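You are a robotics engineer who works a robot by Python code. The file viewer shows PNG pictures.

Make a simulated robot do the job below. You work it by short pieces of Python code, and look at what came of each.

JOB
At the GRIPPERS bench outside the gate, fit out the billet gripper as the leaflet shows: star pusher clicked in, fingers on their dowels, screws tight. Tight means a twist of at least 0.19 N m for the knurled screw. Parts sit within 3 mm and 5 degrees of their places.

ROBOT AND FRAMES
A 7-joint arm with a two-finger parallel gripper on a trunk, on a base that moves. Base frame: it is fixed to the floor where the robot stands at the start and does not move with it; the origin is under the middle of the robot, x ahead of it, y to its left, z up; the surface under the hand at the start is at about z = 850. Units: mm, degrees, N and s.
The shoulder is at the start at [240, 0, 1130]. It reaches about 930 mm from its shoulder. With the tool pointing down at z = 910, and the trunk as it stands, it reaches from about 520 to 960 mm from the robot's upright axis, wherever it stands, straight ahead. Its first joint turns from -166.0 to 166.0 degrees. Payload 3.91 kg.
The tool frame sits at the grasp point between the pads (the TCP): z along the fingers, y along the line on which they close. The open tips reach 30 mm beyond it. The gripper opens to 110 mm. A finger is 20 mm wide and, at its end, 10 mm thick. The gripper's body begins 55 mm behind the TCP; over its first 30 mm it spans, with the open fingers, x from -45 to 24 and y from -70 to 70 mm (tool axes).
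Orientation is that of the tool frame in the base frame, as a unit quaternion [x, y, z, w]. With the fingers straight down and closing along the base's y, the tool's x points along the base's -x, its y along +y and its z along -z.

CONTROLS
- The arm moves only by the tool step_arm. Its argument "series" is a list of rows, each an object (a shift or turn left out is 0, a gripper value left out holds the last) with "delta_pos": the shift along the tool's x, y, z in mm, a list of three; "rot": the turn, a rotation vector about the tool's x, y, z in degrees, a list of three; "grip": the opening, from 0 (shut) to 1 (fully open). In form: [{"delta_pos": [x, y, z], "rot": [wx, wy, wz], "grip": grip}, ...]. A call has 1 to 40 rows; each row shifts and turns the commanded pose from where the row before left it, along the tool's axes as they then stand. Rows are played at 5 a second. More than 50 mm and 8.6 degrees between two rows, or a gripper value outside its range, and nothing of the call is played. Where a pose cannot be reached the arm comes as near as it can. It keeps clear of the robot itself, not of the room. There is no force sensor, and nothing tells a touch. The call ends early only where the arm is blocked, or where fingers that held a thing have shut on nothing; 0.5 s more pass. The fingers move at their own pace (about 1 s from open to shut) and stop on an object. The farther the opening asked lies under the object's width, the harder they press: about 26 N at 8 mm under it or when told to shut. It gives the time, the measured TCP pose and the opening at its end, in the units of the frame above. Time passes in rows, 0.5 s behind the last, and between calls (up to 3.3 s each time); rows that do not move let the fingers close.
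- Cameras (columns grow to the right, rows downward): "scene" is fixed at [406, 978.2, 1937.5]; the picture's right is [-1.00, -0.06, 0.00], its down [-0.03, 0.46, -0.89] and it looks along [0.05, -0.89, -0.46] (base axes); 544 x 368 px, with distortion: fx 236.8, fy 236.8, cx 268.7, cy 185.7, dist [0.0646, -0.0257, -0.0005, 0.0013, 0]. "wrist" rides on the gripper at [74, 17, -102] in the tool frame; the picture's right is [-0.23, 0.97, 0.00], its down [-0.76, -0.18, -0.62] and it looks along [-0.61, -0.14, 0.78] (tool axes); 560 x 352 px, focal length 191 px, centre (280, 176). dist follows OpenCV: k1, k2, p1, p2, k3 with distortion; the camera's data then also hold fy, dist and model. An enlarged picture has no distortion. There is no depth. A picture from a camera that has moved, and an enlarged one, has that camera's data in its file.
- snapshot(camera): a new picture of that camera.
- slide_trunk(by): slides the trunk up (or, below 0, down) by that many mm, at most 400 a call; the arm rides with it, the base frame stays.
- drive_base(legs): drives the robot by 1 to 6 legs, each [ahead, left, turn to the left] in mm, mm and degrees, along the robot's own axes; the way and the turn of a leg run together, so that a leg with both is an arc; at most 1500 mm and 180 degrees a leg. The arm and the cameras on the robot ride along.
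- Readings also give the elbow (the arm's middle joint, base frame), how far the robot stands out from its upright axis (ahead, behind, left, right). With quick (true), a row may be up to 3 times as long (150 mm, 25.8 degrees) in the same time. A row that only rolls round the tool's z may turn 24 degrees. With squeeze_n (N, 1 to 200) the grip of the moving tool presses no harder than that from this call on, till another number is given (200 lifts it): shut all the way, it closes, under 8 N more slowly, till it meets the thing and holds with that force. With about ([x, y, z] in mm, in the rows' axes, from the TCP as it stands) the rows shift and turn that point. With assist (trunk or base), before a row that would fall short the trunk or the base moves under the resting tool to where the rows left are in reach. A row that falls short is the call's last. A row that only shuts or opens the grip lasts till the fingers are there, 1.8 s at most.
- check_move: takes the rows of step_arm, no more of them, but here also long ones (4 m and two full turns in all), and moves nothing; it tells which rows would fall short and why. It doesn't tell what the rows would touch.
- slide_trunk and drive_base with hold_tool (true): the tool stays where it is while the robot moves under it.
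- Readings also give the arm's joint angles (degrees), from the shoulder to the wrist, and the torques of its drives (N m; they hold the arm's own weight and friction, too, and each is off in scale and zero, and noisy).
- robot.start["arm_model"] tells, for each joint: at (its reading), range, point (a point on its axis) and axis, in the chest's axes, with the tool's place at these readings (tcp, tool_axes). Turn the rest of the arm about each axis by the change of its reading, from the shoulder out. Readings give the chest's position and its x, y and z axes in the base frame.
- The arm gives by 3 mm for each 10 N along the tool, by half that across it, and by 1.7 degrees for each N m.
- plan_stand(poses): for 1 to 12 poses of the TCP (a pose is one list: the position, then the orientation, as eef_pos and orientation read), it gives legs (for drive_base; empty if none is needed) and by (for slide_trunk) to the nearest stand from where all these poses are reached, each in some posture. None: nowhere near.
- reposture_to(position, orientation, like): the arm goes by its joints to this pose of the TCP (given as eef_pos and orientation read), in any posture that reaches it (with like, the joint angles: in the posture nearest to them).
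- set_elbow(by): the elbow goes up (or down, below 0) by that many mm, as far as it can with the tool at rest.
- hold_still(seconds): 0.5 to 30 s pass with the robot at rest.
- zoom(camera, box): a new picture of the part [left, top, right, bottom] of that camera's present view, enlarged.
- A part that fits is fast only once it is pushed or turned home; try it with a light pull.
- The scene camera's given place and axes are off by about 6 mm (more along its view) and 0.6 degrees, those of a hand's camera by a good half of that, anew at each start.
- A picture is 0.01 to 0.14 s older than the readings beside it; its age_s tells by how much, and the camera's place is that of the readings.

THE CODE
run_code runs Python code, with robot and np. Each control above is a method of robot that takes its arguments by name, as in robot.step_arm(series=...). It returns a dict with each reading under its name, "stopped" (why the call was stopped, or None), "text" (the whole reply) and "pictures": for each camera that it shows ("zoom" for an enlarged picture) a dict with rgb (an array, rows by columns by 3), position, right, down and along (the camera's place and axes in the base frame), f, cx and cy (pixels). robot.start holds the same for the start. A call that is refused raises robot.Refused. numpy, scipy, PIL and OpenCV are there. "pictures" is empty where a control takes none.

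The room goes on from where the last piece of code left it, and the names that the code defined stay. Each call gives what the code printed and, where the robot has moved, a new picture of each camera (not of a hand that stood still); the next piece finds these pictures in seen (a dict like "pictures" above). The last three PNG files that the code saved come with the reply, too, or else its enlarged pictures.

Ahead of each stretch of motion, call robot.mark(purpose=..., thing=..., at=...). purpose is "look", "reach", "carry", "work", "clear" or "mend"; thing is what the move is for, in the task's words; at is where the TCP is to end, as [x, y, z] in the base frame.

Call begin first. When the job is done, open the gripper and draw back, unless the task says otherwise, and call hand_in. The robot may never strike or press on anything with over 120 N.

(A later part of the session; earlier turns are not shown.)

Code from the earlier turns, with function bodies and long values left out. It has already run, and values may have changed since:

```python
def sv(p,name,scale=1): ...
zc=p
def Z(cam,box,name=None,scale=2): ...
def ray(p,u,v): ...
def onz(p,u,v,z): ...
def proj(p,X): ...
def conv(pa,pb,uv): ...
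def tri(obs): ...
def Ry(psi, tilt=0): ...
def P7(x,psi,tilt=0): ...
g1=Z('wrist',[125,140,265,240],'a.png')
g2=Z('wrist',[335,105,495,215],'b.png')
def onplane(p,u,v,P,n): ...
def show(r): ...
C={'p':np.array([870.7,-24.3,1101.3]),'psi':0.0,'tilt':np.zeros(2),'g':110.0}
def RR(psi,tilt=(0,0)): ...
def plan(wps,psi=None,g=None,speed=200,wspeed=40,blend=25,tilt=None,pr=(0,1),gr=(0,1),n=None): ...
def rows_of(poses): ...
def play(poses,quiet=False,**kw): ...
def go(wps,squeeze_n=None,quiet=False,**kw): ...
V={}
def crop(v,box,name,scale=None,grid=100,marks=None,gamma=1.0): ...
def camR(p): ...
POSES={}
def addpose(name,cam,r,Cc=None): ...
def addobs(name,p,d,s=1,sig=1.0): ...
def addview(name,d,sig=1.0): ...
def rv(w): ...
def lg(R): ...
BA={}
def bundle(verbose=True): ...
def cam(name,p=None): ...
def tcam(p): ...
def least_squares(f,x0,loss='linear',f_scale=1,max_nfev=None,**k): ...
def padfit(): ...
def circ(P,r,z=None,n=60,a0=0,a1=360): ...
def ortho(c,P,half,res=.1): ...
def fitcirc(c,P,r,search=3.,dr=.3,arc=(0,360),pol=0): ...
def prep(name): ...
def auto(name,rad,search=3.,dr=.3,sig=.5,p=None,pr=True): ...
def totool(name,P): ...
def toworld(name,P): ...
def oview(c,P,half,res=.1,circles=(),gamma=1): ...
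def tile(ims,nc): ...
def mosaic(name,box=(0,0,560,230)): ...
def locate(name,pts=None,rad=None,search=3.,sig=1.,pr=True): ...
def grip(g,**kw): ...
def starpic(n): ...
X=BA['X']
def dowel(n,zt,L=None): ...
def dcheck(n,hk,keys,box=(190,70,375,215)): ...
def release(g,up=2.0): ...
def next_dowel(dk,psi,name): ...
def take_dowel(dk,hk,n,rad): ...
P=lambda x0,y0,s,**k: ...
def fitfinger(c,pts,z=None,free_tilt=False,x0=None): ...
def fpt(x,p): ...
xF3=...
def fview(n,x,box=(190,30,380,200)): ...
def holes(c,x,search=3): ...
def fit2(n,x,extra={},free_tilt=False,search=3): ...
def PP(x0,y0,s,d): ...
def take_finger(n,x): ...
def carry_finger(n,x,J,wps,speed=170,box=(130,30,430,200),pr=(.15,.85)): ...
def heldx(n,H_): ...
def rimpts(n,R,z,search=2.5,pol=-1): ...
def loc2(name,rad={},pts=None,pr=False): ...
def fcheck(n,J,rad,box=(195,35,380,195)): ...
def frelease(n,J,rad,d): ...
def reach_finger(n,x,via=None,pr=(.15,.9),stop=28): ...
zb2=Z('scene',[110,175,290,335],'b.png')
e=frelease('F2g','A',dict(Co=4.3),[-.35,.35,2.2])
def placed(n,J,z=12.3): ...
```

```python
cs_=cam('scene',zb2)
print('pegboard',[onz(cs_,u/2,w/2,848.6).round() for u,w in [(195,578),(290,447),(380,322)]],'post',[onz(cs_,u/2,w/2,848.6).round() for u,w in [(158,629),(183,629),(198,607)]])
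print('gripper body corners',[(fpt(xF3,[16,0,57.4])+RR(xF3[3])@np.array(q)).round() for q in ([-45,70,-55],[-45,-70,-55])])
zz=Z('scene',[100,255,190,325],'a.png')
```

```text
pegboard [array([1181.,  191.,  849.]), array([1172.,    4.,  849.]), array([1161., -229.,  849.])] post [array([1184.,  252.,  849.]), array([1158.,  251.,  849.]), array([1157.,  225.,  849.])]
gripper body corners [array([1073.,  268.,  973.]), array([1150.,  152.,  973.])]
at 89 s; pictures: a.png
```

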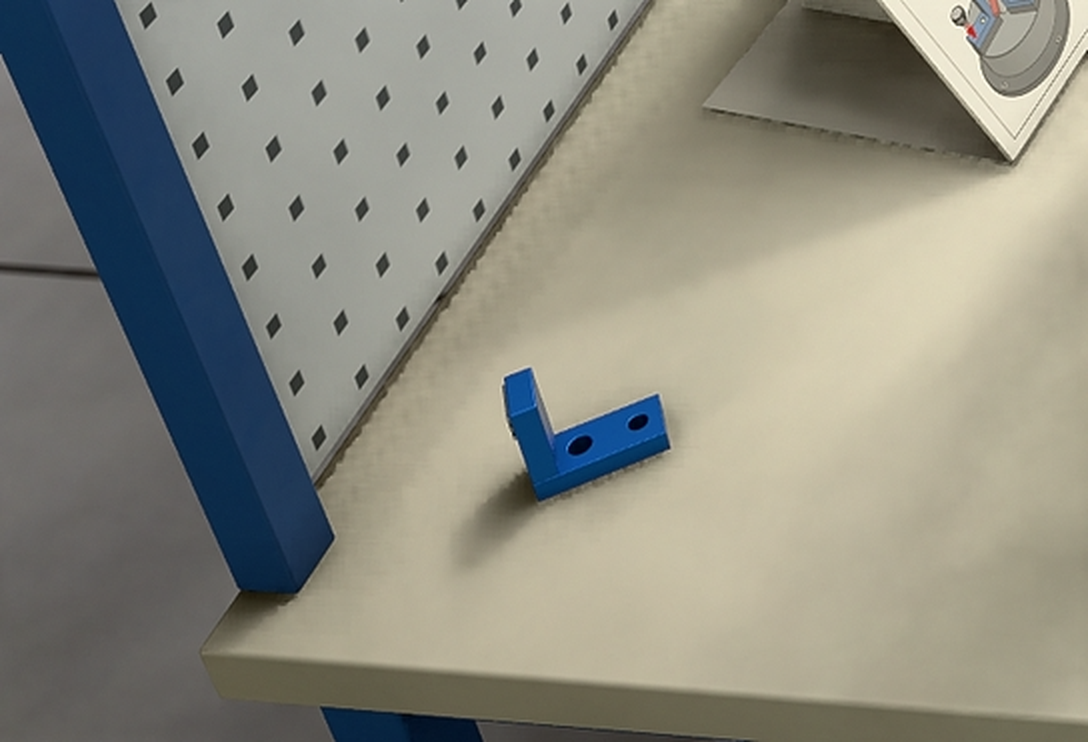

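```python
for (u,w) in [(430,432),(440,462),(414,335),(420,375)]:
    print((u,w),[(onplane(cs_,u/2,w/2,[0,y,0],np.array([0,1.,0]))-[860,121,946]).round() for y in (70,120,170)])
cz=cam('scene',zc)
for (u,w) in [(168,215),(170,250),(157,120),(163,150)]:
    print((u,w),[(onplane(cz,u,w,[0,y,0],np.array([0,1.,0]))-[654,40,1102]).round() for y in (0,40,80)])
crop(dict(rgb=np.asarray(zb2['rgb']).astype('uint8')),(180,130,300,270),'a.png',6,grid=0)
crop(dict(rgb=np.asarray(zc['rgb']).astype('uint8')),(130,50,330,350),'b.png',3,grid=0)
```

```text
(430, 432) [array([ 86., -51.,  12.]), array([56., -1., 66.]), array([ 25.,  49., 120.])]
(440, 462) [array([ 82., -51., -35.]), array([52., -1., 21.]), array([22., 49., 78.])]
(414, 335) [array([ 78., -51., 156.]), array([ 48.,  -1., 203.]), array([ 18.,  49., 249.])]
(420, 375) [array([ 82., -51.,  99.]), array([ 52.,  -1., 148.]), array([ 22.,  49., 197.])]
(168, 215) [array([ 64., -40.,  37.]), array([50.,  0., 70.]), array([ 37.,  40., 103.])]
(170, 250) [array([ 66., -40., -10.]), array([53.,  0., 25.]), array([40., 40., 59.])]
(157, 120) [array([ 63., -40., 158.]), array([ 50.,   0., 186.]), array([ 37.,  40., 213.])]
(163, 150) [array([ 61., -40., 121.]), array([ 48.,   0., 150.]), array([ 35.,  40., 180.])]
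at 89 s; pictures: a.png, b.png
```

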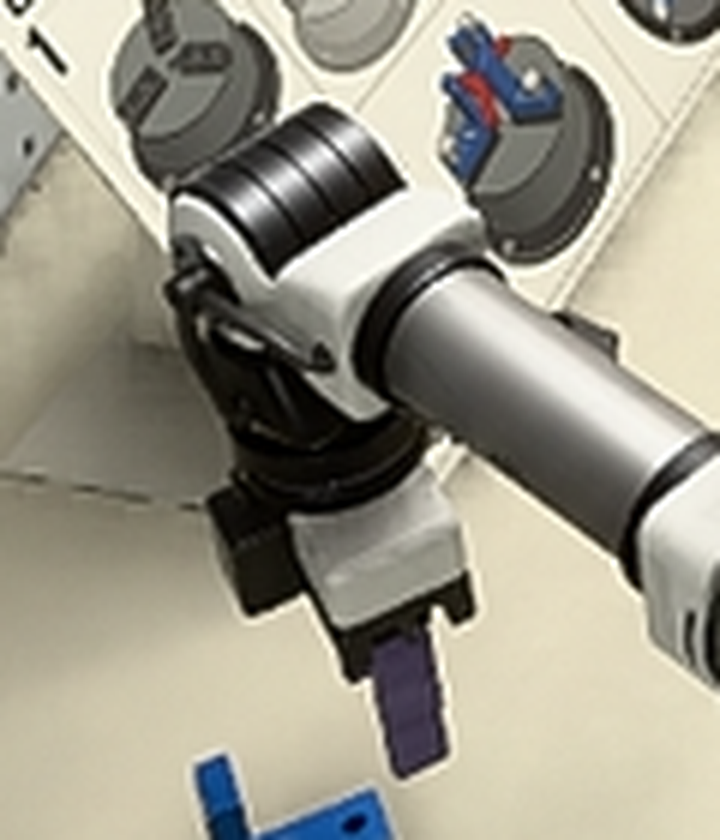

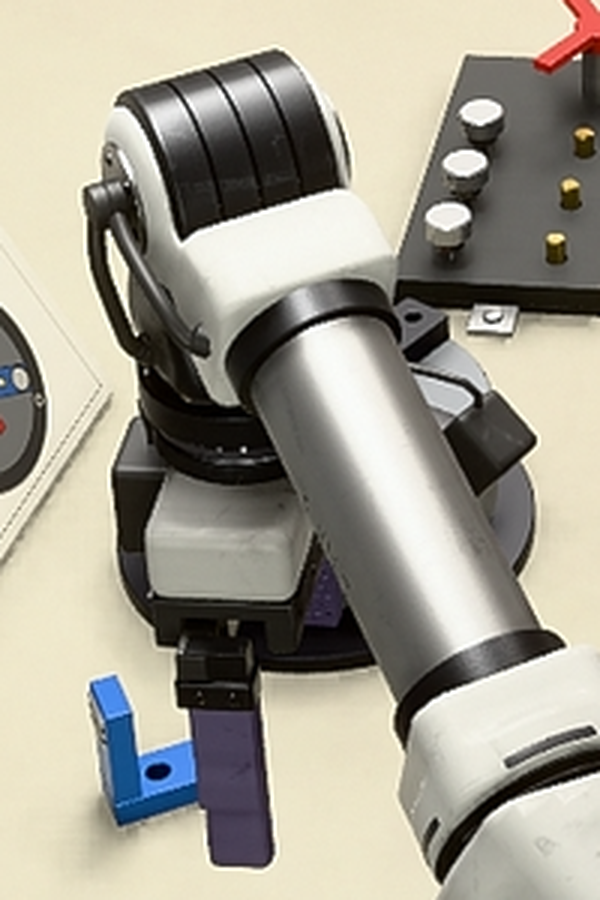

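```python
reach_finger('F3',xF3,via=[850,-20,1045],pr=(.1,.88))
sp=Z('scene',[212,212,256,245],'c.png')
```

```text
25 every row is in reach
t 94.1 pos [1074.7, 185.5, 946.6] ypr [33.72  0.14 -0.08] w 42.3 stop None 
   q [-50.3, 92.2, 90.0, 56.6, 88.1, 91.2, 140.1] tau [1.0, 17.91, -2.86, -1.56, 0.17, -0.17, 0.29] elbow [712.9, 191.4, 1145.2] chest [356.2, -64.4, 1130.4]
   cmd [1073.78  185.02  945.7 ] 33.57 err [0.92 0.48 0.9 ]
at 94 s; pictures: scene, wrist, a.png, c.png
```

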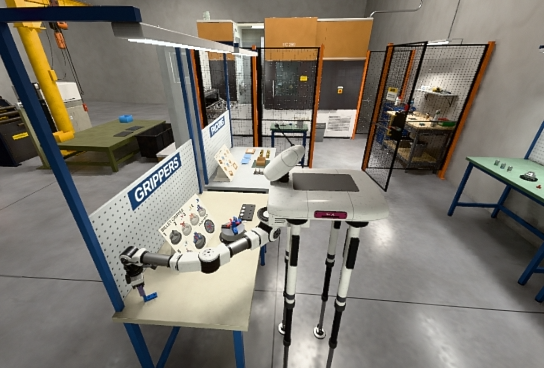

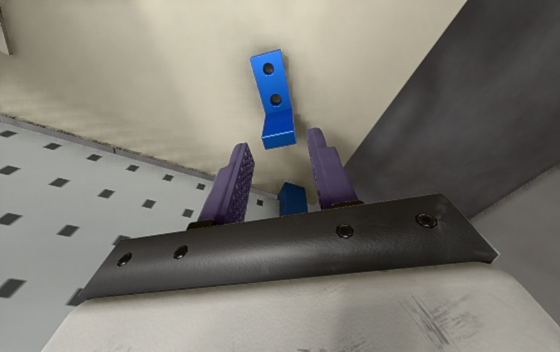

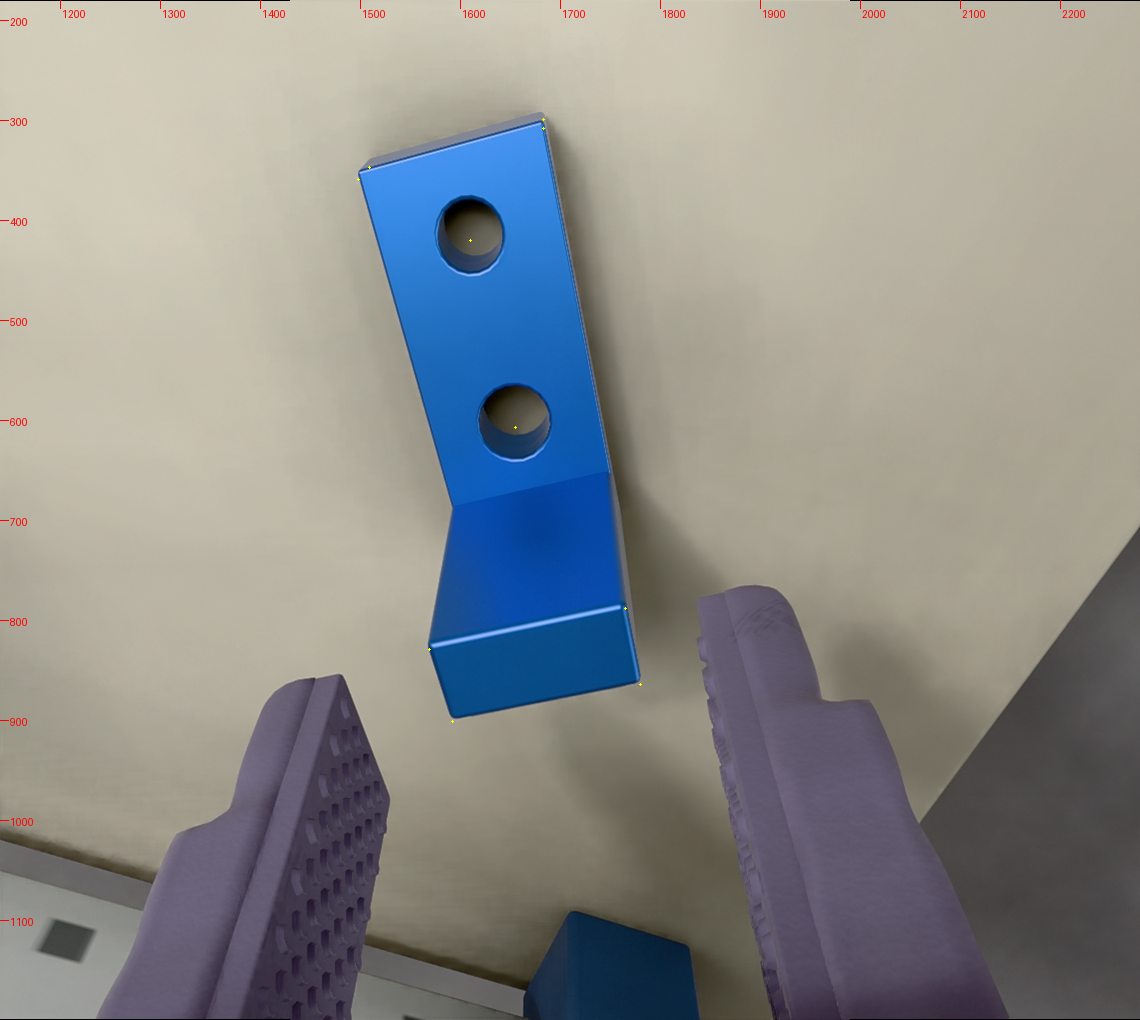

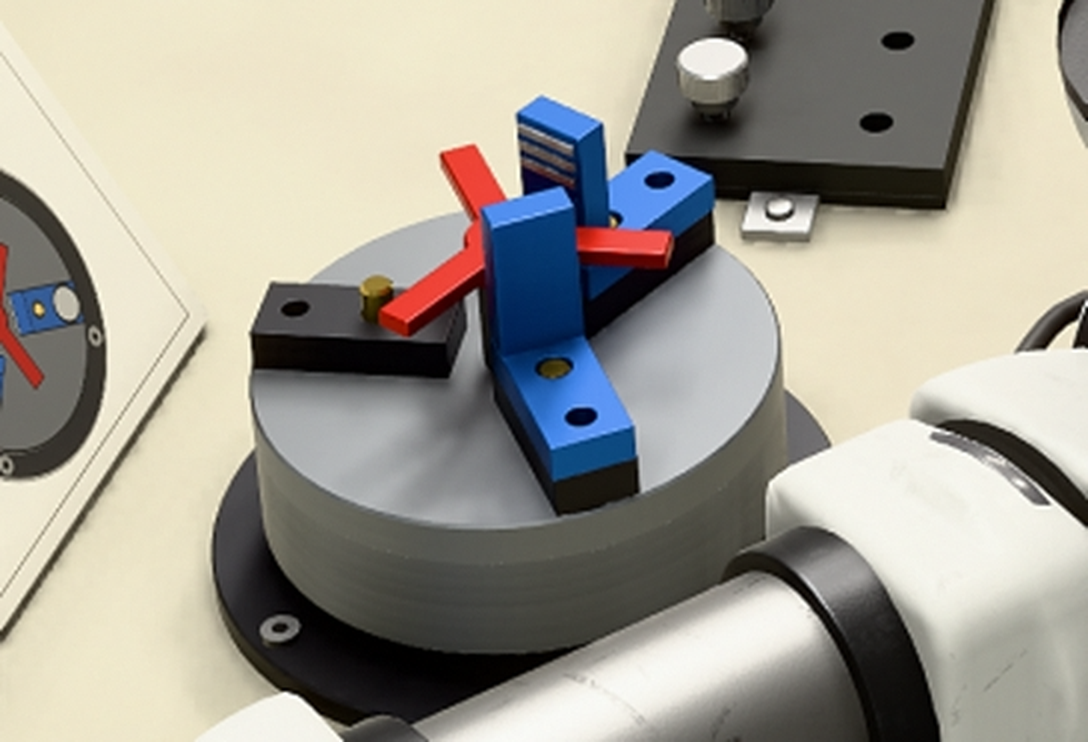

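```python
x=fit2('F3a',xF3,PP(1140,180,1,{'ft-':(358,173),'ft+':(544,122),'tb-':(429,647),'tb+':(624,605),'tf+':(640,681),'tf-':(452,718)}))
xF3=x
take_finger('F3',x)
```

```text
oh [-0.48 -0.14] 4.61 0.45
   ih [-0.71 -0.26] 5.54 0.41
finger [1059.92  175.92  860.19   33.43    0.      0.  ] rms 0.81
move [ -1.07  -0.14 -27.7 ] -0.338868940787151
t 95.4 pos [1073.9, 186.4, 918.9] ypr [33.13  0.14 -0.08] w 35.1 stop None 
   q [-50.5, 90.2, 91.2, 57.0, 89.2, 89.2, 140.5] tau [1.58, 17.71, -2.92, -1.64, 0.11, -0.15, 0.34] elbow [710.2, 190.7, 1127.6] chest [356.3, -64.4, 1130.4]
   cmd [1072.72  184.88  918.  ] 33.23 err [1.18 1.52 0.9 ]
t 96.2 pos [1073.8, 186.1, 919.1] ypr [33.13  0.14 -0.08] w 24.9 stop None 
   q [-50.5, 90.2, 91.2, 57.1, 89.2, 89.1, 140.4] tau [0.99, 18.01, -2.91, -1.72, 0.17, -0.1, 0.33] elbow [713.0, 191.2, 1127.3] chest [356.3, -64.5, 1130.4]
   cmd [1072.72  184.88  918.  ] 33.23 err [1.08 1.22 1.1 ]
at 96 s; pictures: scene, wrist, a.png
```

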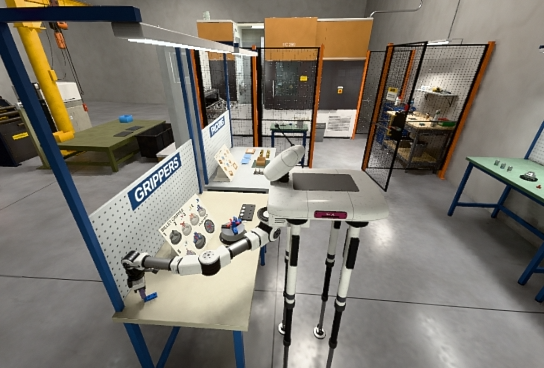

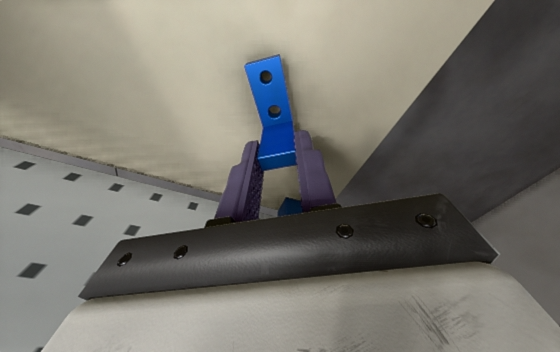

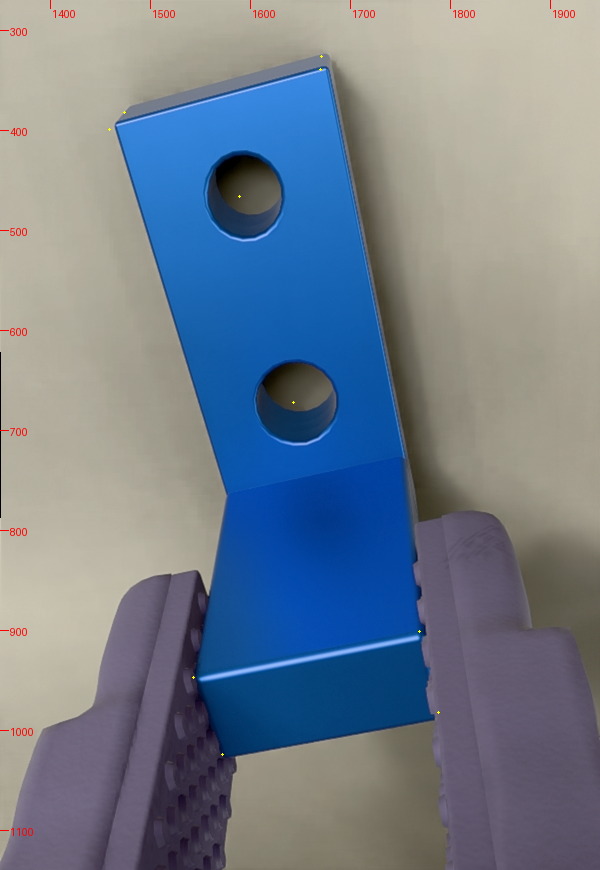

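```python
x=fit2('F3b',xF3,PP(1350,270,1,{'ft-':(115,125),'ft+':(329,68),'tb-':(197,681),'tf-':(226,756),'tb+':(423,635)}))
HF=carry_finger('F3',x,'C',[np.r_[C['p'][:2],970],[850,-20,1062]],speed=190,box=(190,25,385,200),pr=(.2,.8))
```

```text
oh [-0.25  0.69] 4.63 0.45
   ih [-0.25  0.4 ] 5.57 0.4
finger [1059.62  176.35  860.67   32.9    -0.      0.  ] rms 1.04
in tool [16.13 -0.03 58.04] -0.1983848039636058
41 every row is in reach
t 104.5 pos [750.9, -336.4, 1018.1] ypr [178.97  -0.23  -0.11] w 24.9 stop None 
   q [-20.5, 107.1, 84.2, 121.8, 72.2, 85.9, -100.4] tau [0.77, 10.18, -3.83, -3.02, 0.19, -0.18, 0.37] elbow [792.0, 21.5, 1240.9] chest [357.0, -65.7, 1131.3]
   cmd [ 751.21 -336.03 1018.27] 179.1 err [-0.31 -0.37 -0.17]
t 105.0 pos [753.6, -335.3, 1017.1] ypr [178.97  -0.23  -0.11] w 24.9 stop None 
   q [-20.6, 107.1, 84.3, 121.7, 72.4, 85.8, -100.3] tau [1.14, 10.05, -3.64, -3.28, 0.18, -0.16, 0.35] elbow [789.6, 20.4, 1237.2] chest [356.9, -65.7, 1131.3]
   cmd [ 751.21 -336.03 1017.11] 179.1 err [ 2.39  0.73 -0.01]
at 105 s; pictures: scene, wrist, a.png
```

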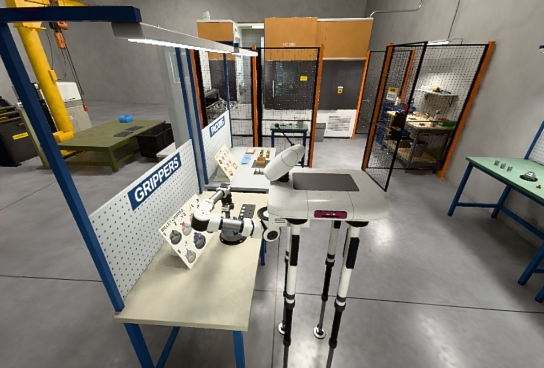

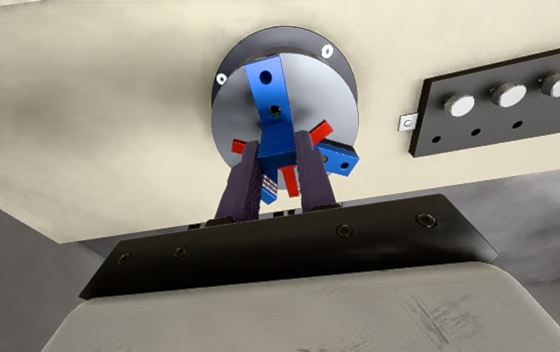

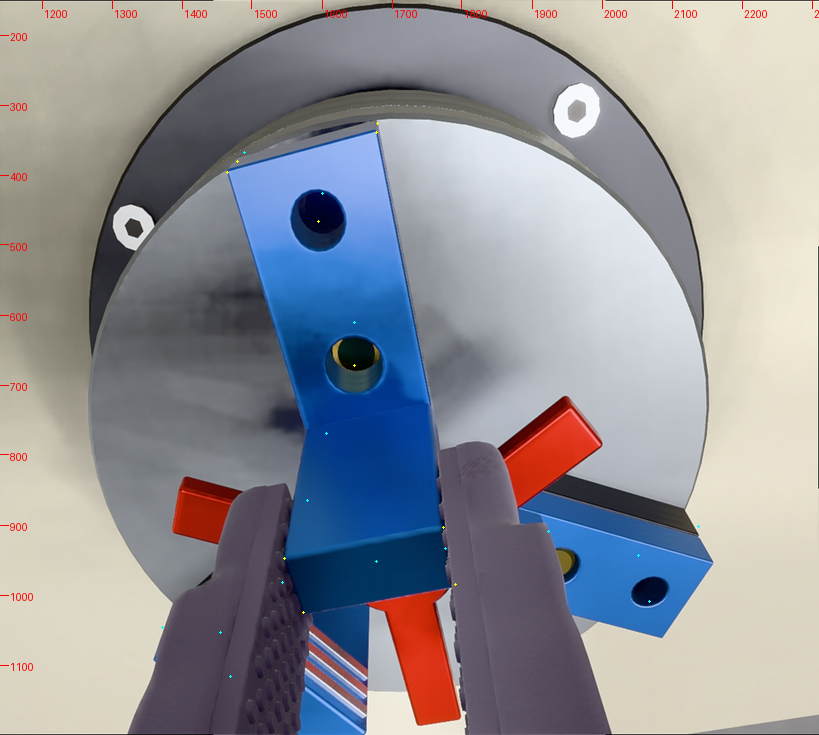

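```python
e=fcheck('F3c','C',{},box=(195,30,560,195))
placed('F3c','B')
c=cam('F3c')
for k,rr in (('h1',5.75),('h2',5.75),('s1',11.1),('s2',11.1)):
    f=fitcirc(c,X[k],rr,2.5,.1); print(k,f[0]-X[k],f[1:])
crop(V['F3c'],(2600,440,3360,760),'b.png',1.6,gamma=.6)
```

```text
F3c true [ 754.76 -337.06 1017.95] true-cmd [ 3.55 -1.03  0.83] [-0.    0.15 -0.11] rim 33 / 34 {}
   oh [0.08 0.03] 4.82 0.51
   ih [0.23 0.07] 5.7 0.35
hole bottom [ 2.85 -1.05 16.19] outer [ 2.84 -1.08 16.1 ] [178.79   0.03   0.24]
F3c Bo [-0.47  0.29 12.3 ] 4.53
F3c Bi [-0.21  0.43 12.3 ] 5.72
h1 [-1.05 -0.74  0.  ] (np.float64(5.671394017569901), np.float64(0.615854370092734))
h2 [-1.18 -0.92  0.  ] (np.float64(5.683002739741312), np.float64(0.6219472915962533))
s1 [-0.55 -0.14  0.  ] (np.float64(11.115685422518492), np.float64(0.378871518354403))
s2 [-0.67 -0.39  0.  ] (np.float64(11.098489673499618), np.float64(0.3717406708049969))
at 105 s; pictures: a.png, b.png
```

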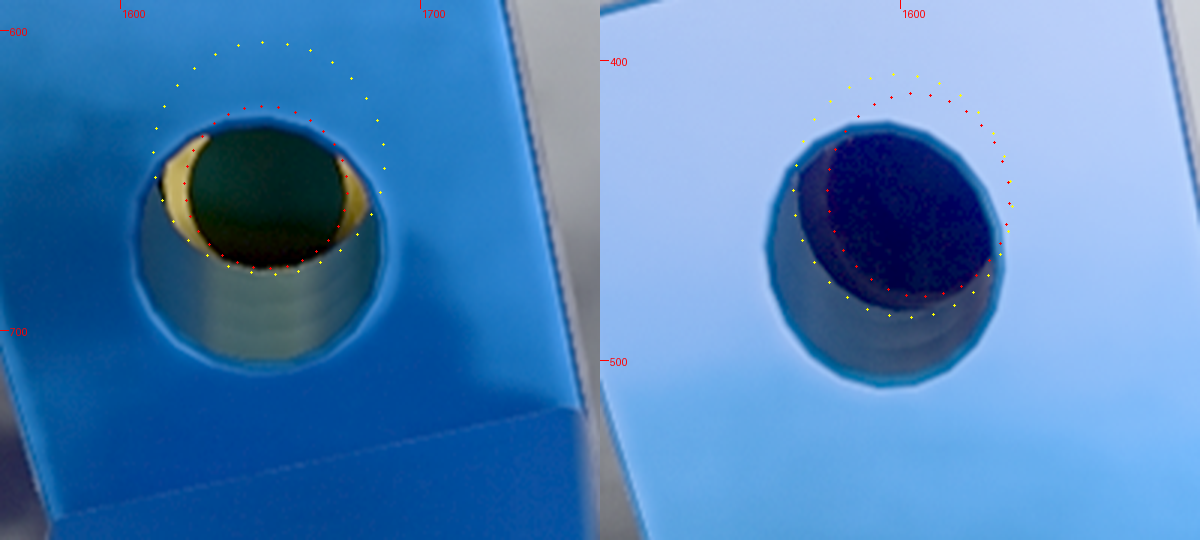

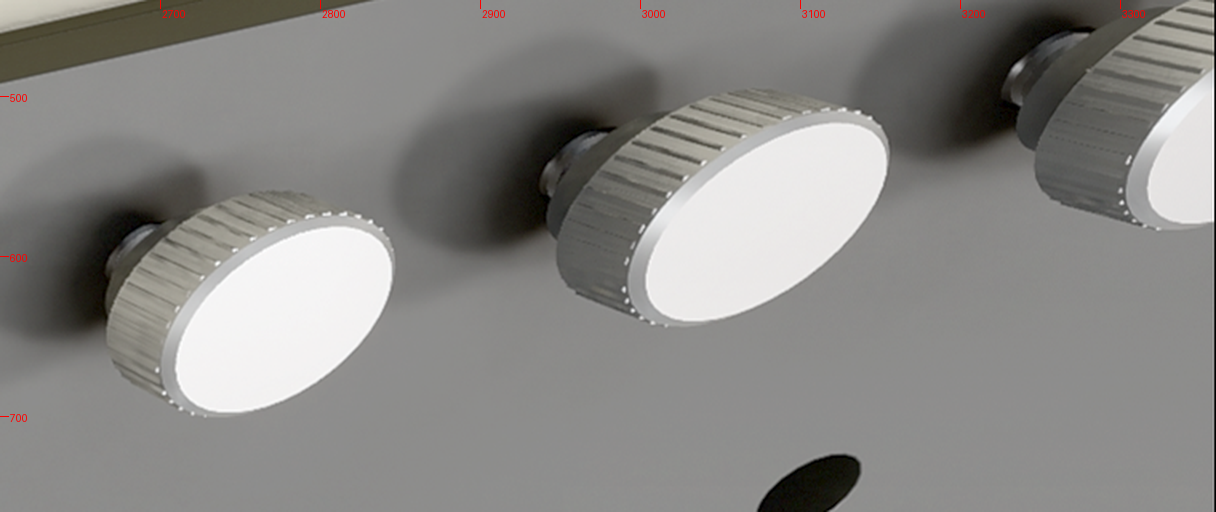

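```python
TR=dict(h1=5.72,h2=5.72,s1=11.1)
r=go([C['p']+[-2.7,1.0,-2]],n=2)
e=fcheck('F3d','C',TR,box=(195,30,490,195))
if np.linalg.norm(e[:2])<.8:
    r=go([C['p']+[-e[0],-e[1],-1.5],C['p']+[-e[0],-e[1],-5.5]],n=3)
    e=fcheck('F3e','C',TR,box=(195,30,490,195))
```

```text
t 105.6 pos [750.2, -334.6, 1016.4] ypr [179.08  -0.12  -0.11] w 24.9 stop None 
   q [-20.7, 107.0, 84.4, 122.3, 72.5, 85.6, -100.7] tau [1.09, 10.07, -3.61, -3.14, 0.22, -0.19, 0.32] elbow [788.2, 19.7, 1237.7] chest [356.9, -65.7, 1131.3]
   cmd [ 748.51 -335.03 1015.11] 179.1 err [1.69 0.43 1.29]
F3d true [ 751.94 -336.03 1016.72] true-cmd [ 3.42 -1.    1.61] [ 0.16 -0.1  -0.02] rim 37 / 37 {'h1': 1.1, 'h2': 0.4, 's1': 3.9}
   oh [0.09 0.03] 4.82 0.51
   ih [0.08 0.19] 5.53 0.37
hole bottom [ 0.32  0.19 15.04] outer [ 0.31  0.2  15.06] [178.88   0.19  -0.01]
t 106.5 pos [748.9, -334.4, 1010.7] ypr [179.08  -0.12  -0.11] w 24.9 stop None 
   q [-20.6, 106.7, 85.1, 122.8, 73.2, 85.0, -101.1] tau [1.6, 10.19, -3.69, -2.8, 0.09, -0.23, 0.3] elbow [791.3, 25.8, 1233.6] chest [356.9, -65.7, 1131.3]
   cmd [ 748.19 -335.22 1009.61] 179.1 err [0.71 0.82 1.09]
F3e true [ 750.68 -336.11 1010.24] true-cmd [ 2.49 -0.89  0.62] [ 0.16 -0.04  0.  ] rim 36 / 38 {'h1': 1.4, 'h2': 0.4, 's1': 4.4}
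   oh [0.09 0.03] 4.81 0.52
   ih [0.02 0.15] 5.52 0.39
hole bottom [-1.    0.12  8.53] outer [-1.01  0.14  8.53] [178.9    0.19   0.05]
at 107 s; pictures: scene, wrist, a.png
```

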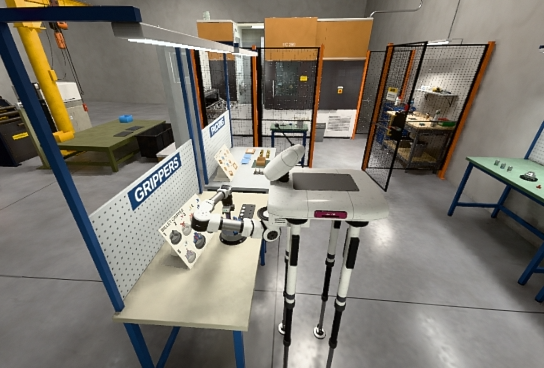

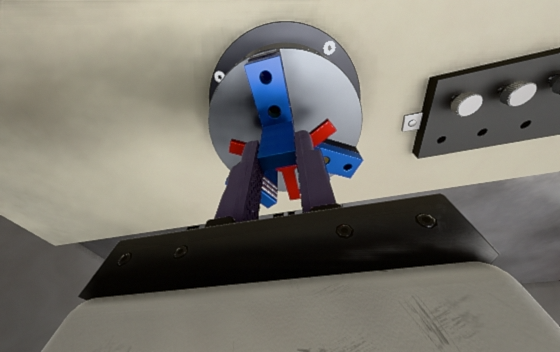

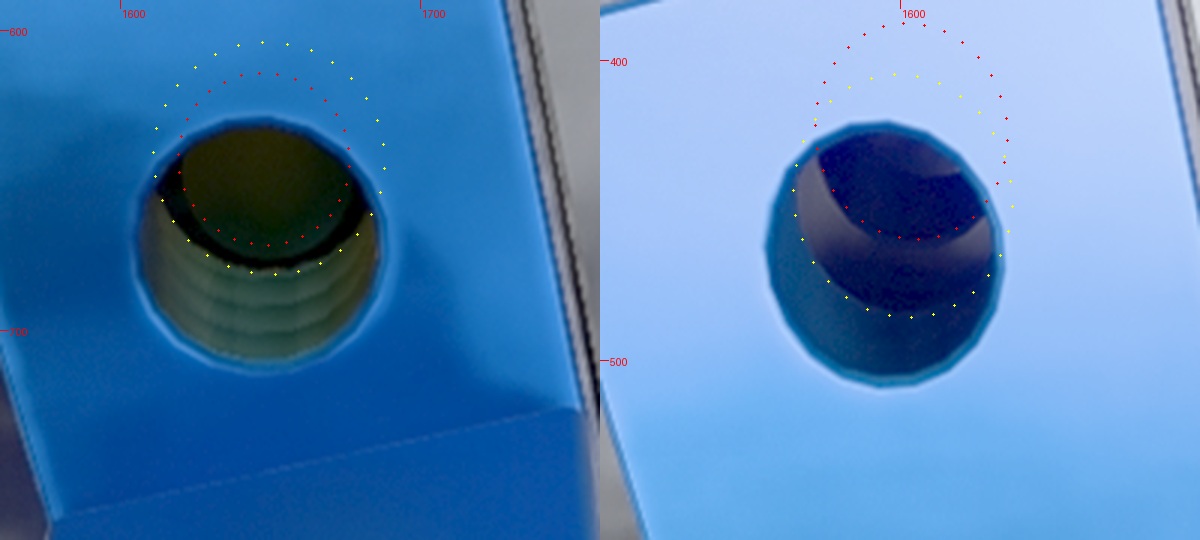

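```python
robot.mark(purpose='work',thing='finger',at=(C['p']-e).tolist())
r=go([C['p']+[.7,-.1,-3],C['p']+[.7,-.1,-8.8]],n=4)
e=fcheck('F3f','C',TR,box=(195,30,490,195)); placed('F3f','C')
```

```text
t 107.5 pos [750.6, -334.0, 1002.8] ypr [179.08  -0.11   0.  ] w 24.9 stop None 
   q [-20.5, 106.3, 86.2, 122.9, 74.2, 84.4, -101.1] tau [1.39, 10.16, -2.66, -2.83, 0.29, -0.27, 0.31] elbow [790.8, 25.3, 1234.1] chest [356.8, -65.6, 1131.4]
   cmd [ 748.89 -335.32 1000.81] 179.1 err [1.71 1.32 1.99]
F3f true [ 752.21 -336.03 1002.81] true-cmd [ 3.31 -0.7   1.99] [0.17 0.02 0.03] rim 34 / 34 {'h1': 2.6, 'h2': 0.8, 's1': 3.9}
   oh [0.1  0.03] 4.81 0.52
   ih [0.27 0.11] 5.33 0.46
hole bottom [0.45 0.22 1.08] outer [0.44 0.26 1.05] [178.93   0.2    0.11]
F3f Co [ 0.48  0.3  12.3 ] 4.83
F3f Ci [ 0.55  0.35 12.3 ] 5.35
at 108 s; pictures: scene, wrist, a.png
```

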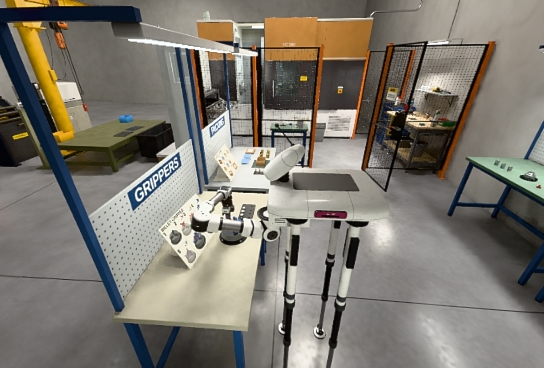

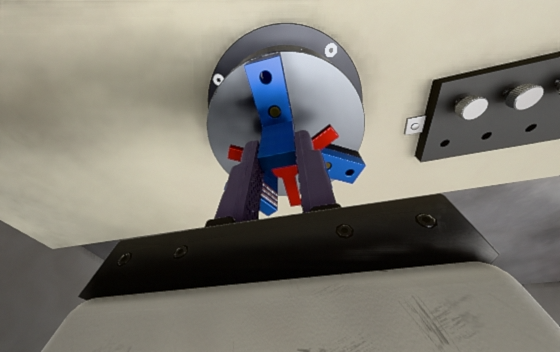

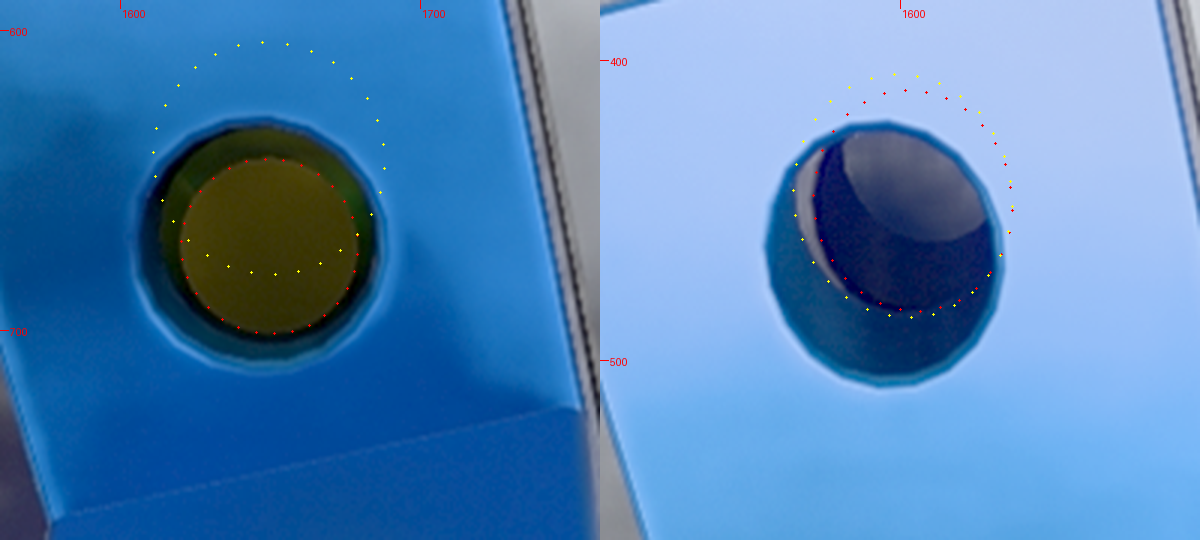

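```python
robot.mark(purpose='clear',thing='finger',at=(C['p']+[0,0,50]).tolist())
grip(38)
e=fcheck('F3g','C',TR,box=(195,30,490,195)); placed('F3g','C')
names=['B0','S0','S1','P0','P1','D1a','D1b','D1d','D1e','D2a','D2b','D2d','D2e','D3a','D3b','D3d','D3f','D3g','F1c','F1d','F1e','F1g','F2c','F2e','F2g','F3c','F3d','F3e','F3g']
for kind in ('eef','cam','cmd'):
    A=[];b=[]
    for n in names:
        p,R=BA['T'][n]; q=POSES[n]; ref={'eef':q['ep'],'cam':q['cp']-R@BA['Mg'][0],'cmd':q['C']['p']}[kind]
        A.append(np.c_[np.eye(2),R[:2,:2]]); b.append((ref-p)[:2])
    A=np.vstack(A); b=np.concatenate(b); s=np.linalg.lstsq(A,b,rcond=None)[0]; print(kind,s,(A@s-b).std())
print(BA['Mg'][0])
```

```text
t 108.5 pos [750.0, -333.7, 1002.3] ypr [179.08  -0.11   0.  ] w 38.2 stop None 
   q [-20.5, 106.2, 86.3, 123.0, 74.3, 84.3, -101.1] tau [1.31, 10.19, -3.56, -3.11, 0.1, -0.09, 0.34] elbow [788.3, 23.5, 1234.0] chest [356.9, -65.6, 1131.3]
   cmd [ 748.89 -335.32 1000.81] 179.1 err [1.11 1.62 1.49]
F3g true [ 752.04 -336.   1001.77] true-cmd [ 3.15 -0.67  0.95] [ 0.12 -0.1   0.02] rim 34 / 34 {'h1': 2.6, 'h2': 0.8, 's1': 3.1}
   oh [-0.08  0.22] 4.85 0.52
   ih [-0.1   0.31] 5.36 0.47
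hole bottom [0.43 0.18 0.08] outer [0.42 0.21 0.1 ] [178.92   0.15  -0.01]
F3g Co [ 0.42  0.34 12.3 ] 4.83
F3g Ci [ 0.5  0.4 12.3] 5.33
eef [-0.81  1.12 -1.07 -0.29] 0.6177816072010034
cam [-1.    0.01 -0.95  0.25] 0.6427186287806672
cmd [-1.58  0.65 -1.23 -0.22] 0.6448688734336491
[  73.87   16.69 -101.37]
at 109 s; pictures: scene, wrist, a.png
```

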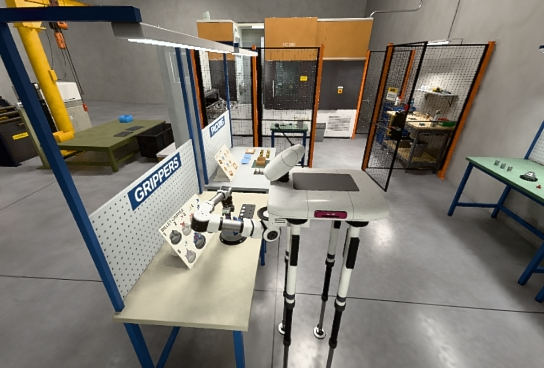

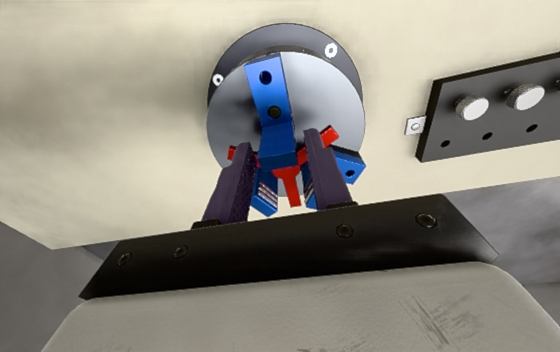

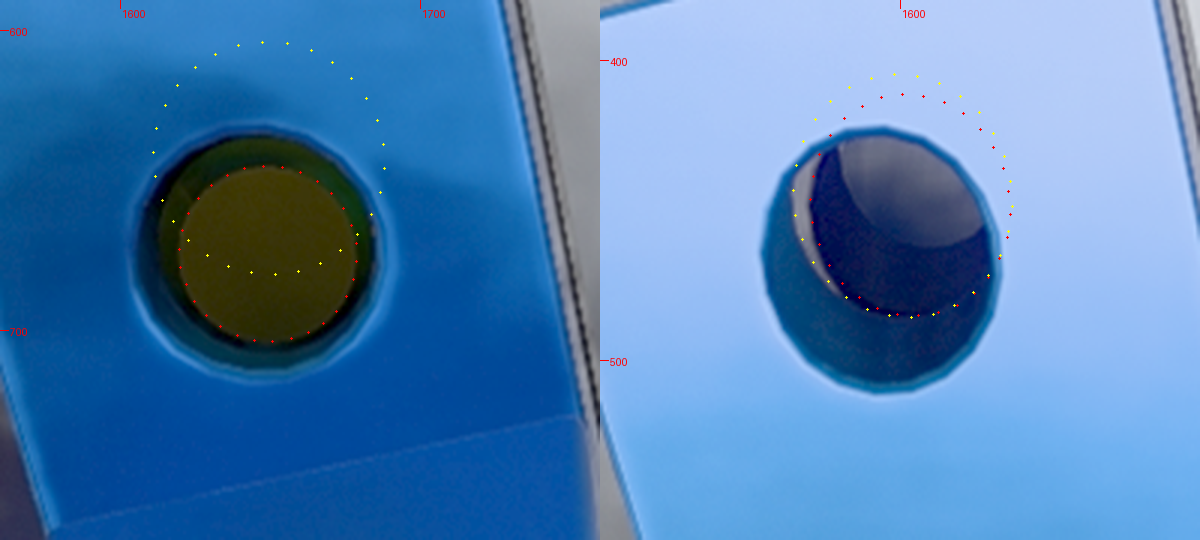

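```python
dM=np.array([1.1,.25,0]); BA['Mt']=(BA['Mt'][0]+dM,BA['Mt'][1])
for n,(p,R) in list(BA['T'].items()): BA['T'][n]=(p-R@dM,R)
G0=np.array([1.5,-.65,.2])
print('outline R',[onplane(tcam(g2),u/2,w/2,[9,0,0],np.array([1.,0,0])).round(1).tolist()[1:] for u,w in [(181,92),(270,78),(310,115),(372,186),(447,189),(520,255),(570,308),(680,405)]])
print('outline L',[onplane(tcam(g1),u/2,w/2,[9,0,0],np.array([1.,0,0])).round(1).tolist()[1:] for u,w in [(626,79),(575,88),(520,145),(465,238),(398,268),(300,410)]])
c=cam('B0'); s=X['s2']
crop(V['B0'],(620,860,800,1020),'b.png',5,gamma=.5,marks=[(proj(c,circ(s-[0,0,1],12)),'cyan'),(proj(c,circ(s-[0,0,10],12)),'cyan'),(proj(c,circ(s-[0,0,17],8,n=40)),'red'),(proj(c,circ(s-[0,0,24.4],4.75,n=20)),'yellow')])
def reach_screw(k,n,psi):
    p0=C['p'].copy(); tgt=X[k]+[0,0,19]-G0; mid=p0+(tgt-p0)*.65; mid[2]=1040
    ps=plan([[p0[0],p0[1],1050],mid,tgt+[0,0,65],tgt+[0,0,18]],psi=psi,pr=(.22,.9),g=36,gr=(.3,1),speed=170,blend=18,wspeed=WS)
    ck=robot.check_move(series=rows_of(ps[:40]))['text']; print(len(ps),ck); assert 'every row' in ck
    robot.mark(purpose='reach',thing='knurled screw',at=tgt.tolist()); play(ps)
    mosaic(n,(140,50,410,205)); prep(n); c=cam(n)
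    crop(V[n],V[n]['box'],'a.png',.75,marks=[(proj(c,[X[k] for k in ('h1','h2','h3','hs','s1','s2','s3','T00','T10','T11')]),'cyan')])
WS=40
reach_screw('s1','K1a',208)
sp=Z('scene',[212,212,256,245],'c.png')
```

```text
outline R [[56.3, 31.9], [65.0, 30.7], [65.5, 21.0], [65.1, 5.7], [70.1, 2.8], [70.4, -8.8], [70.1, -16.6], [70.6, -29.0]]
outline L [[-57.3, 32.4], [-63.6, 32.8], [-66.0, 22.4], [-65.2, 6.2], [-70.9, 3.3], [-70.7, -15.6]]
13 every row is in reach
t 111.6 pos [699.0, -539.0, 929.1] ypr [-151.98    0.08   -0.33] w 35.3 stop None 
   q [15.8, 100.6, 99.2, 96.1, 80.1, 80.0, -138.2] tau [1.35, 13.61, -4.1, -2.66, 0.09, -0.12, 0.36] elbow [787.8, -194.3, 1194.2] chest [356.9, -65.7, 1131.4]
   cmd [ 698.24 -539.56  927.  ] 208.0 err [0.76 0.56 2.1 ]
at 112 s; pictures: scene, wrist, b.png, a.png, c.png
```

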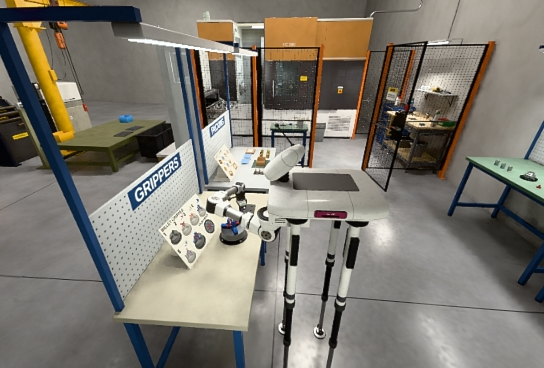

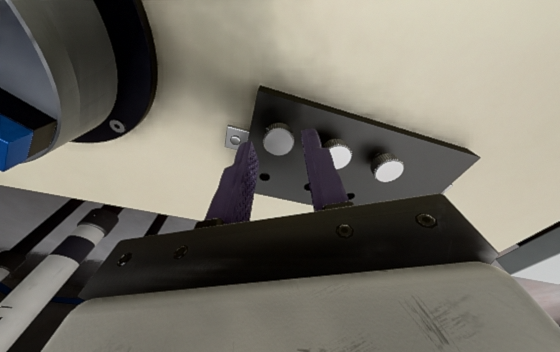

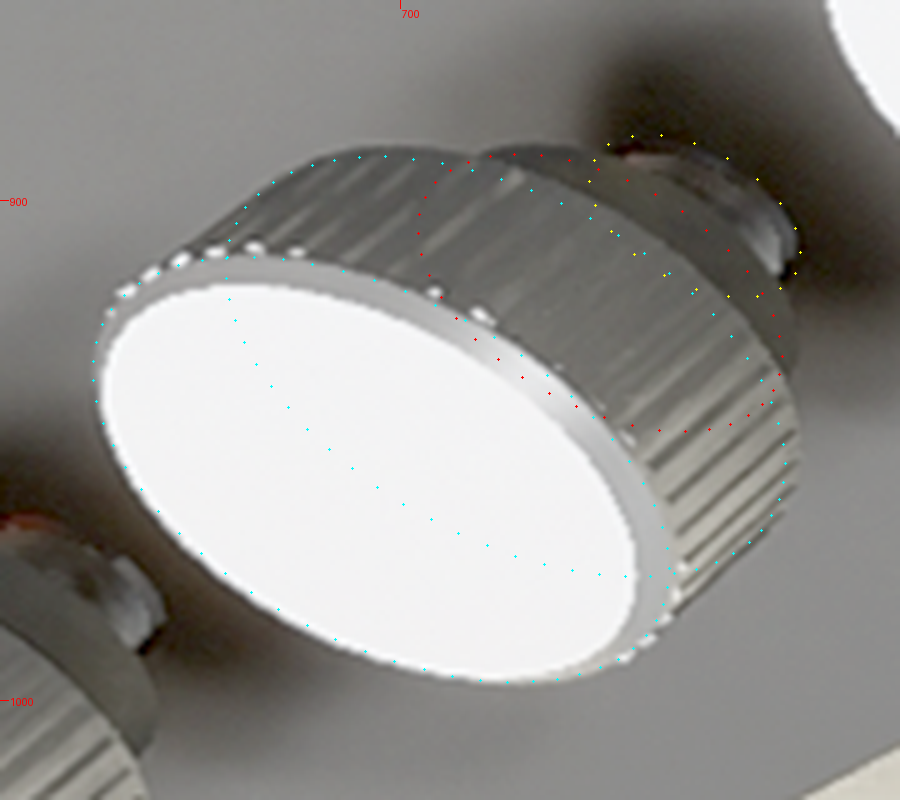

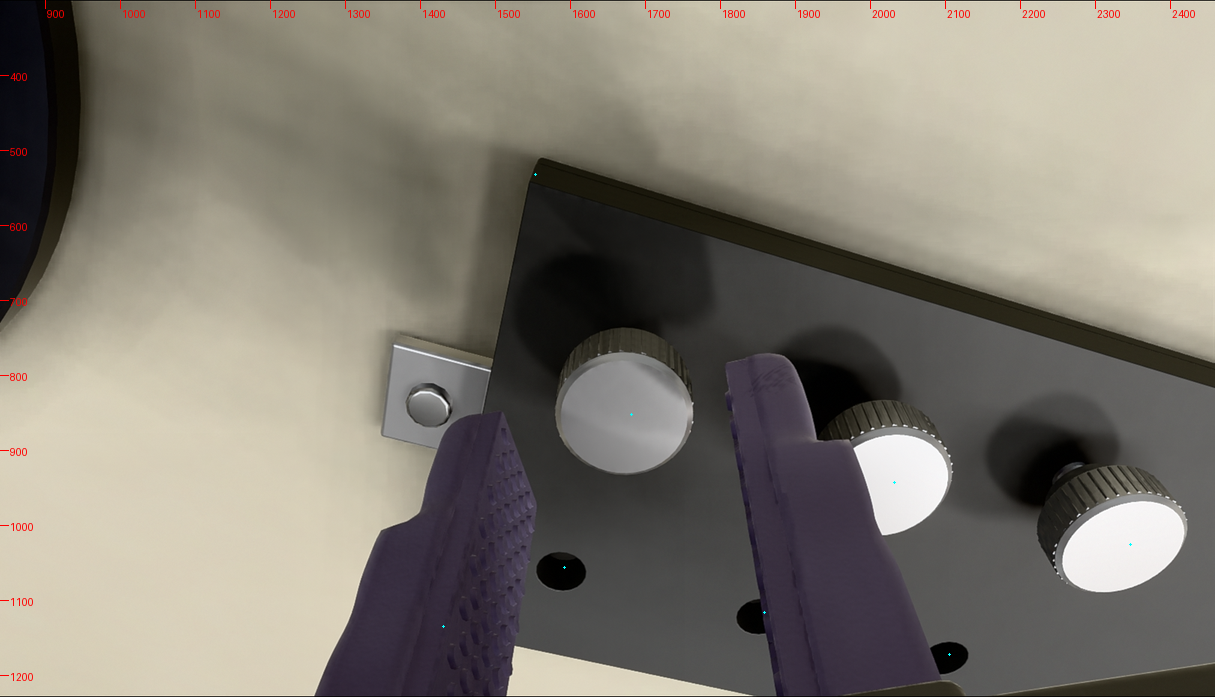

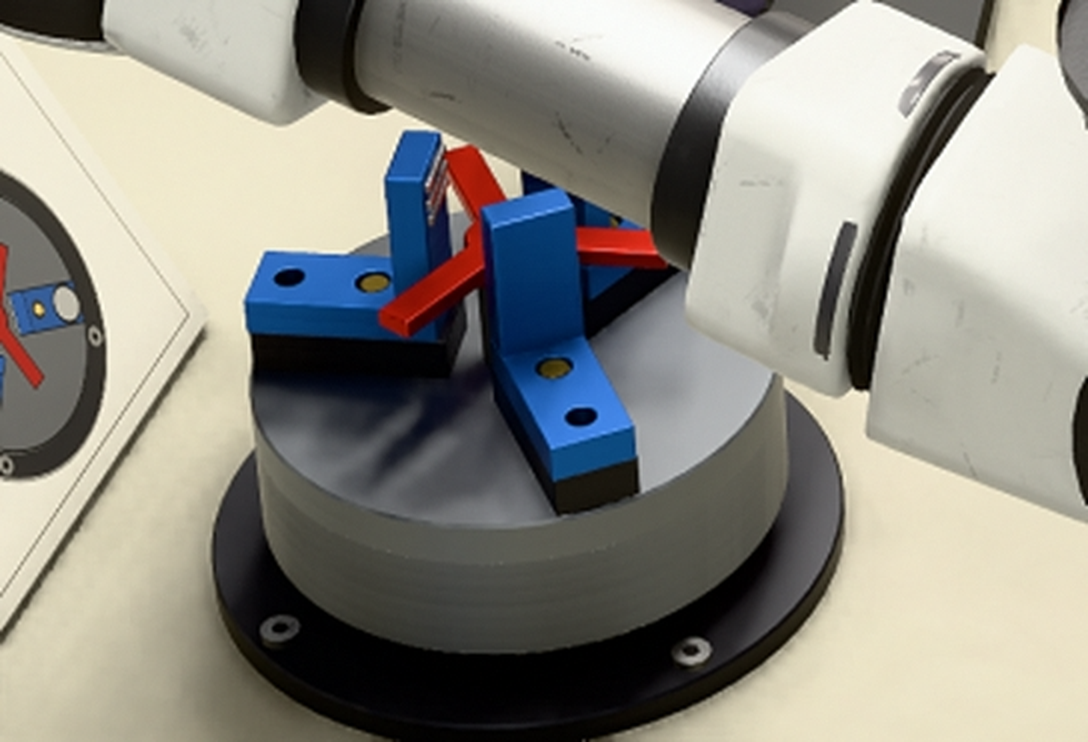

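```python
locate('K1a',pts=P(840,300,.75,T10=(529,182)),rad=dict(h1=5.72,s3=11.1),sig=1.5)
def head(n,P_,search=2.5):
    """head centre from the outer edge of its top chamfer (1 mm under the top)"""
    c=cam(n); f=fitcirc(c,np.asarray(P_)-[0,0,.9],12.0,search,.15); print('  head',f[0]+[0,0,.9]-P_,round(f[1],2),round(f[2],2)); return f[0]+[0,0,.9]
def take_screw(k,n,rad):
    h=head(n+'a',X[k]); dl=h-toworld(n+'a',[0,0,17.0]); print(dl); assert np.abs(dl[:2]).max()<4
    go([C['p']+[dl[0],dl[1],-6],C['p']+dl],n=4,g=32)
    mosaic(n+'b',(235,75,420,215)); locate(n+'b',rad=rad); h=head(n+'b',X[k]); e=totool(n+'b',h); print('in tool',e)
    c=cam(n+'b'); crop(V[n+'b'],V[n+'b']['box'],'a.png',1,marks=[(proj(c,circ(h,11)),'cyan')])
    return e
e=take_screw('s1','K1',dict(h1=5.72,s3=11.1))
```

```text
K1a h1 [-1.58  0.65] 5.73 0.61
K1a s3 [-1.27  1.03] 11.03 0.42
K1a true [ 700.26 -540.26  928.1 ] true-cmd [ 2.03 -0.71  1.1 ] [0.25 0.   0.06] true-camread [ 1.21 -0.37  0.35] [-0.06 -0.07 -0.05] res {'T10': 0.9, 'h1': 1.1, 's3': 0.6}
  head [0.2 0.3 0. ] 12.03 0.39
[ -0.33   0.28 -20.9 ]
t 112.8 pos [698.9, -538.6, 906.2] ypr [-151.98    0.08   -0.33] w 32.4 stop None 
   q [16.0, 99.1, 101.1, 96.4, 81.9, 78.3, -138.6] tau [0.95, 13.62, -4.05, -2.25, 0.21, -0.16, 0.29] elbow [788.6, -195.7, 1181.4] chest [356.9, -65.7, 1131.4]
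   cmd [ 697.91 -539.27  906.11] 208.0 err [0.99 0.67 0.09]
K1b h1 [-0.63 -0.74] 5.72 0.63
K1b s3 [-0.36 -0.47] 11.03 0.38
K1b true [ 699.95 -539.    905.66] true-cmd [ 2.04  0.27 -0.44] [0.2  0.02 0.02] true-camread [-0.16  1.02  0.68] [ 0.01  0.   -0.13] res {'h1': 0.7, 's3': 0.5}
  head [0.41 0.31 0.  ] 11.98 0.31
in tool [-0.27  0.93 15.46]
at 113 s; pictures: scene, wrist, a.png
```

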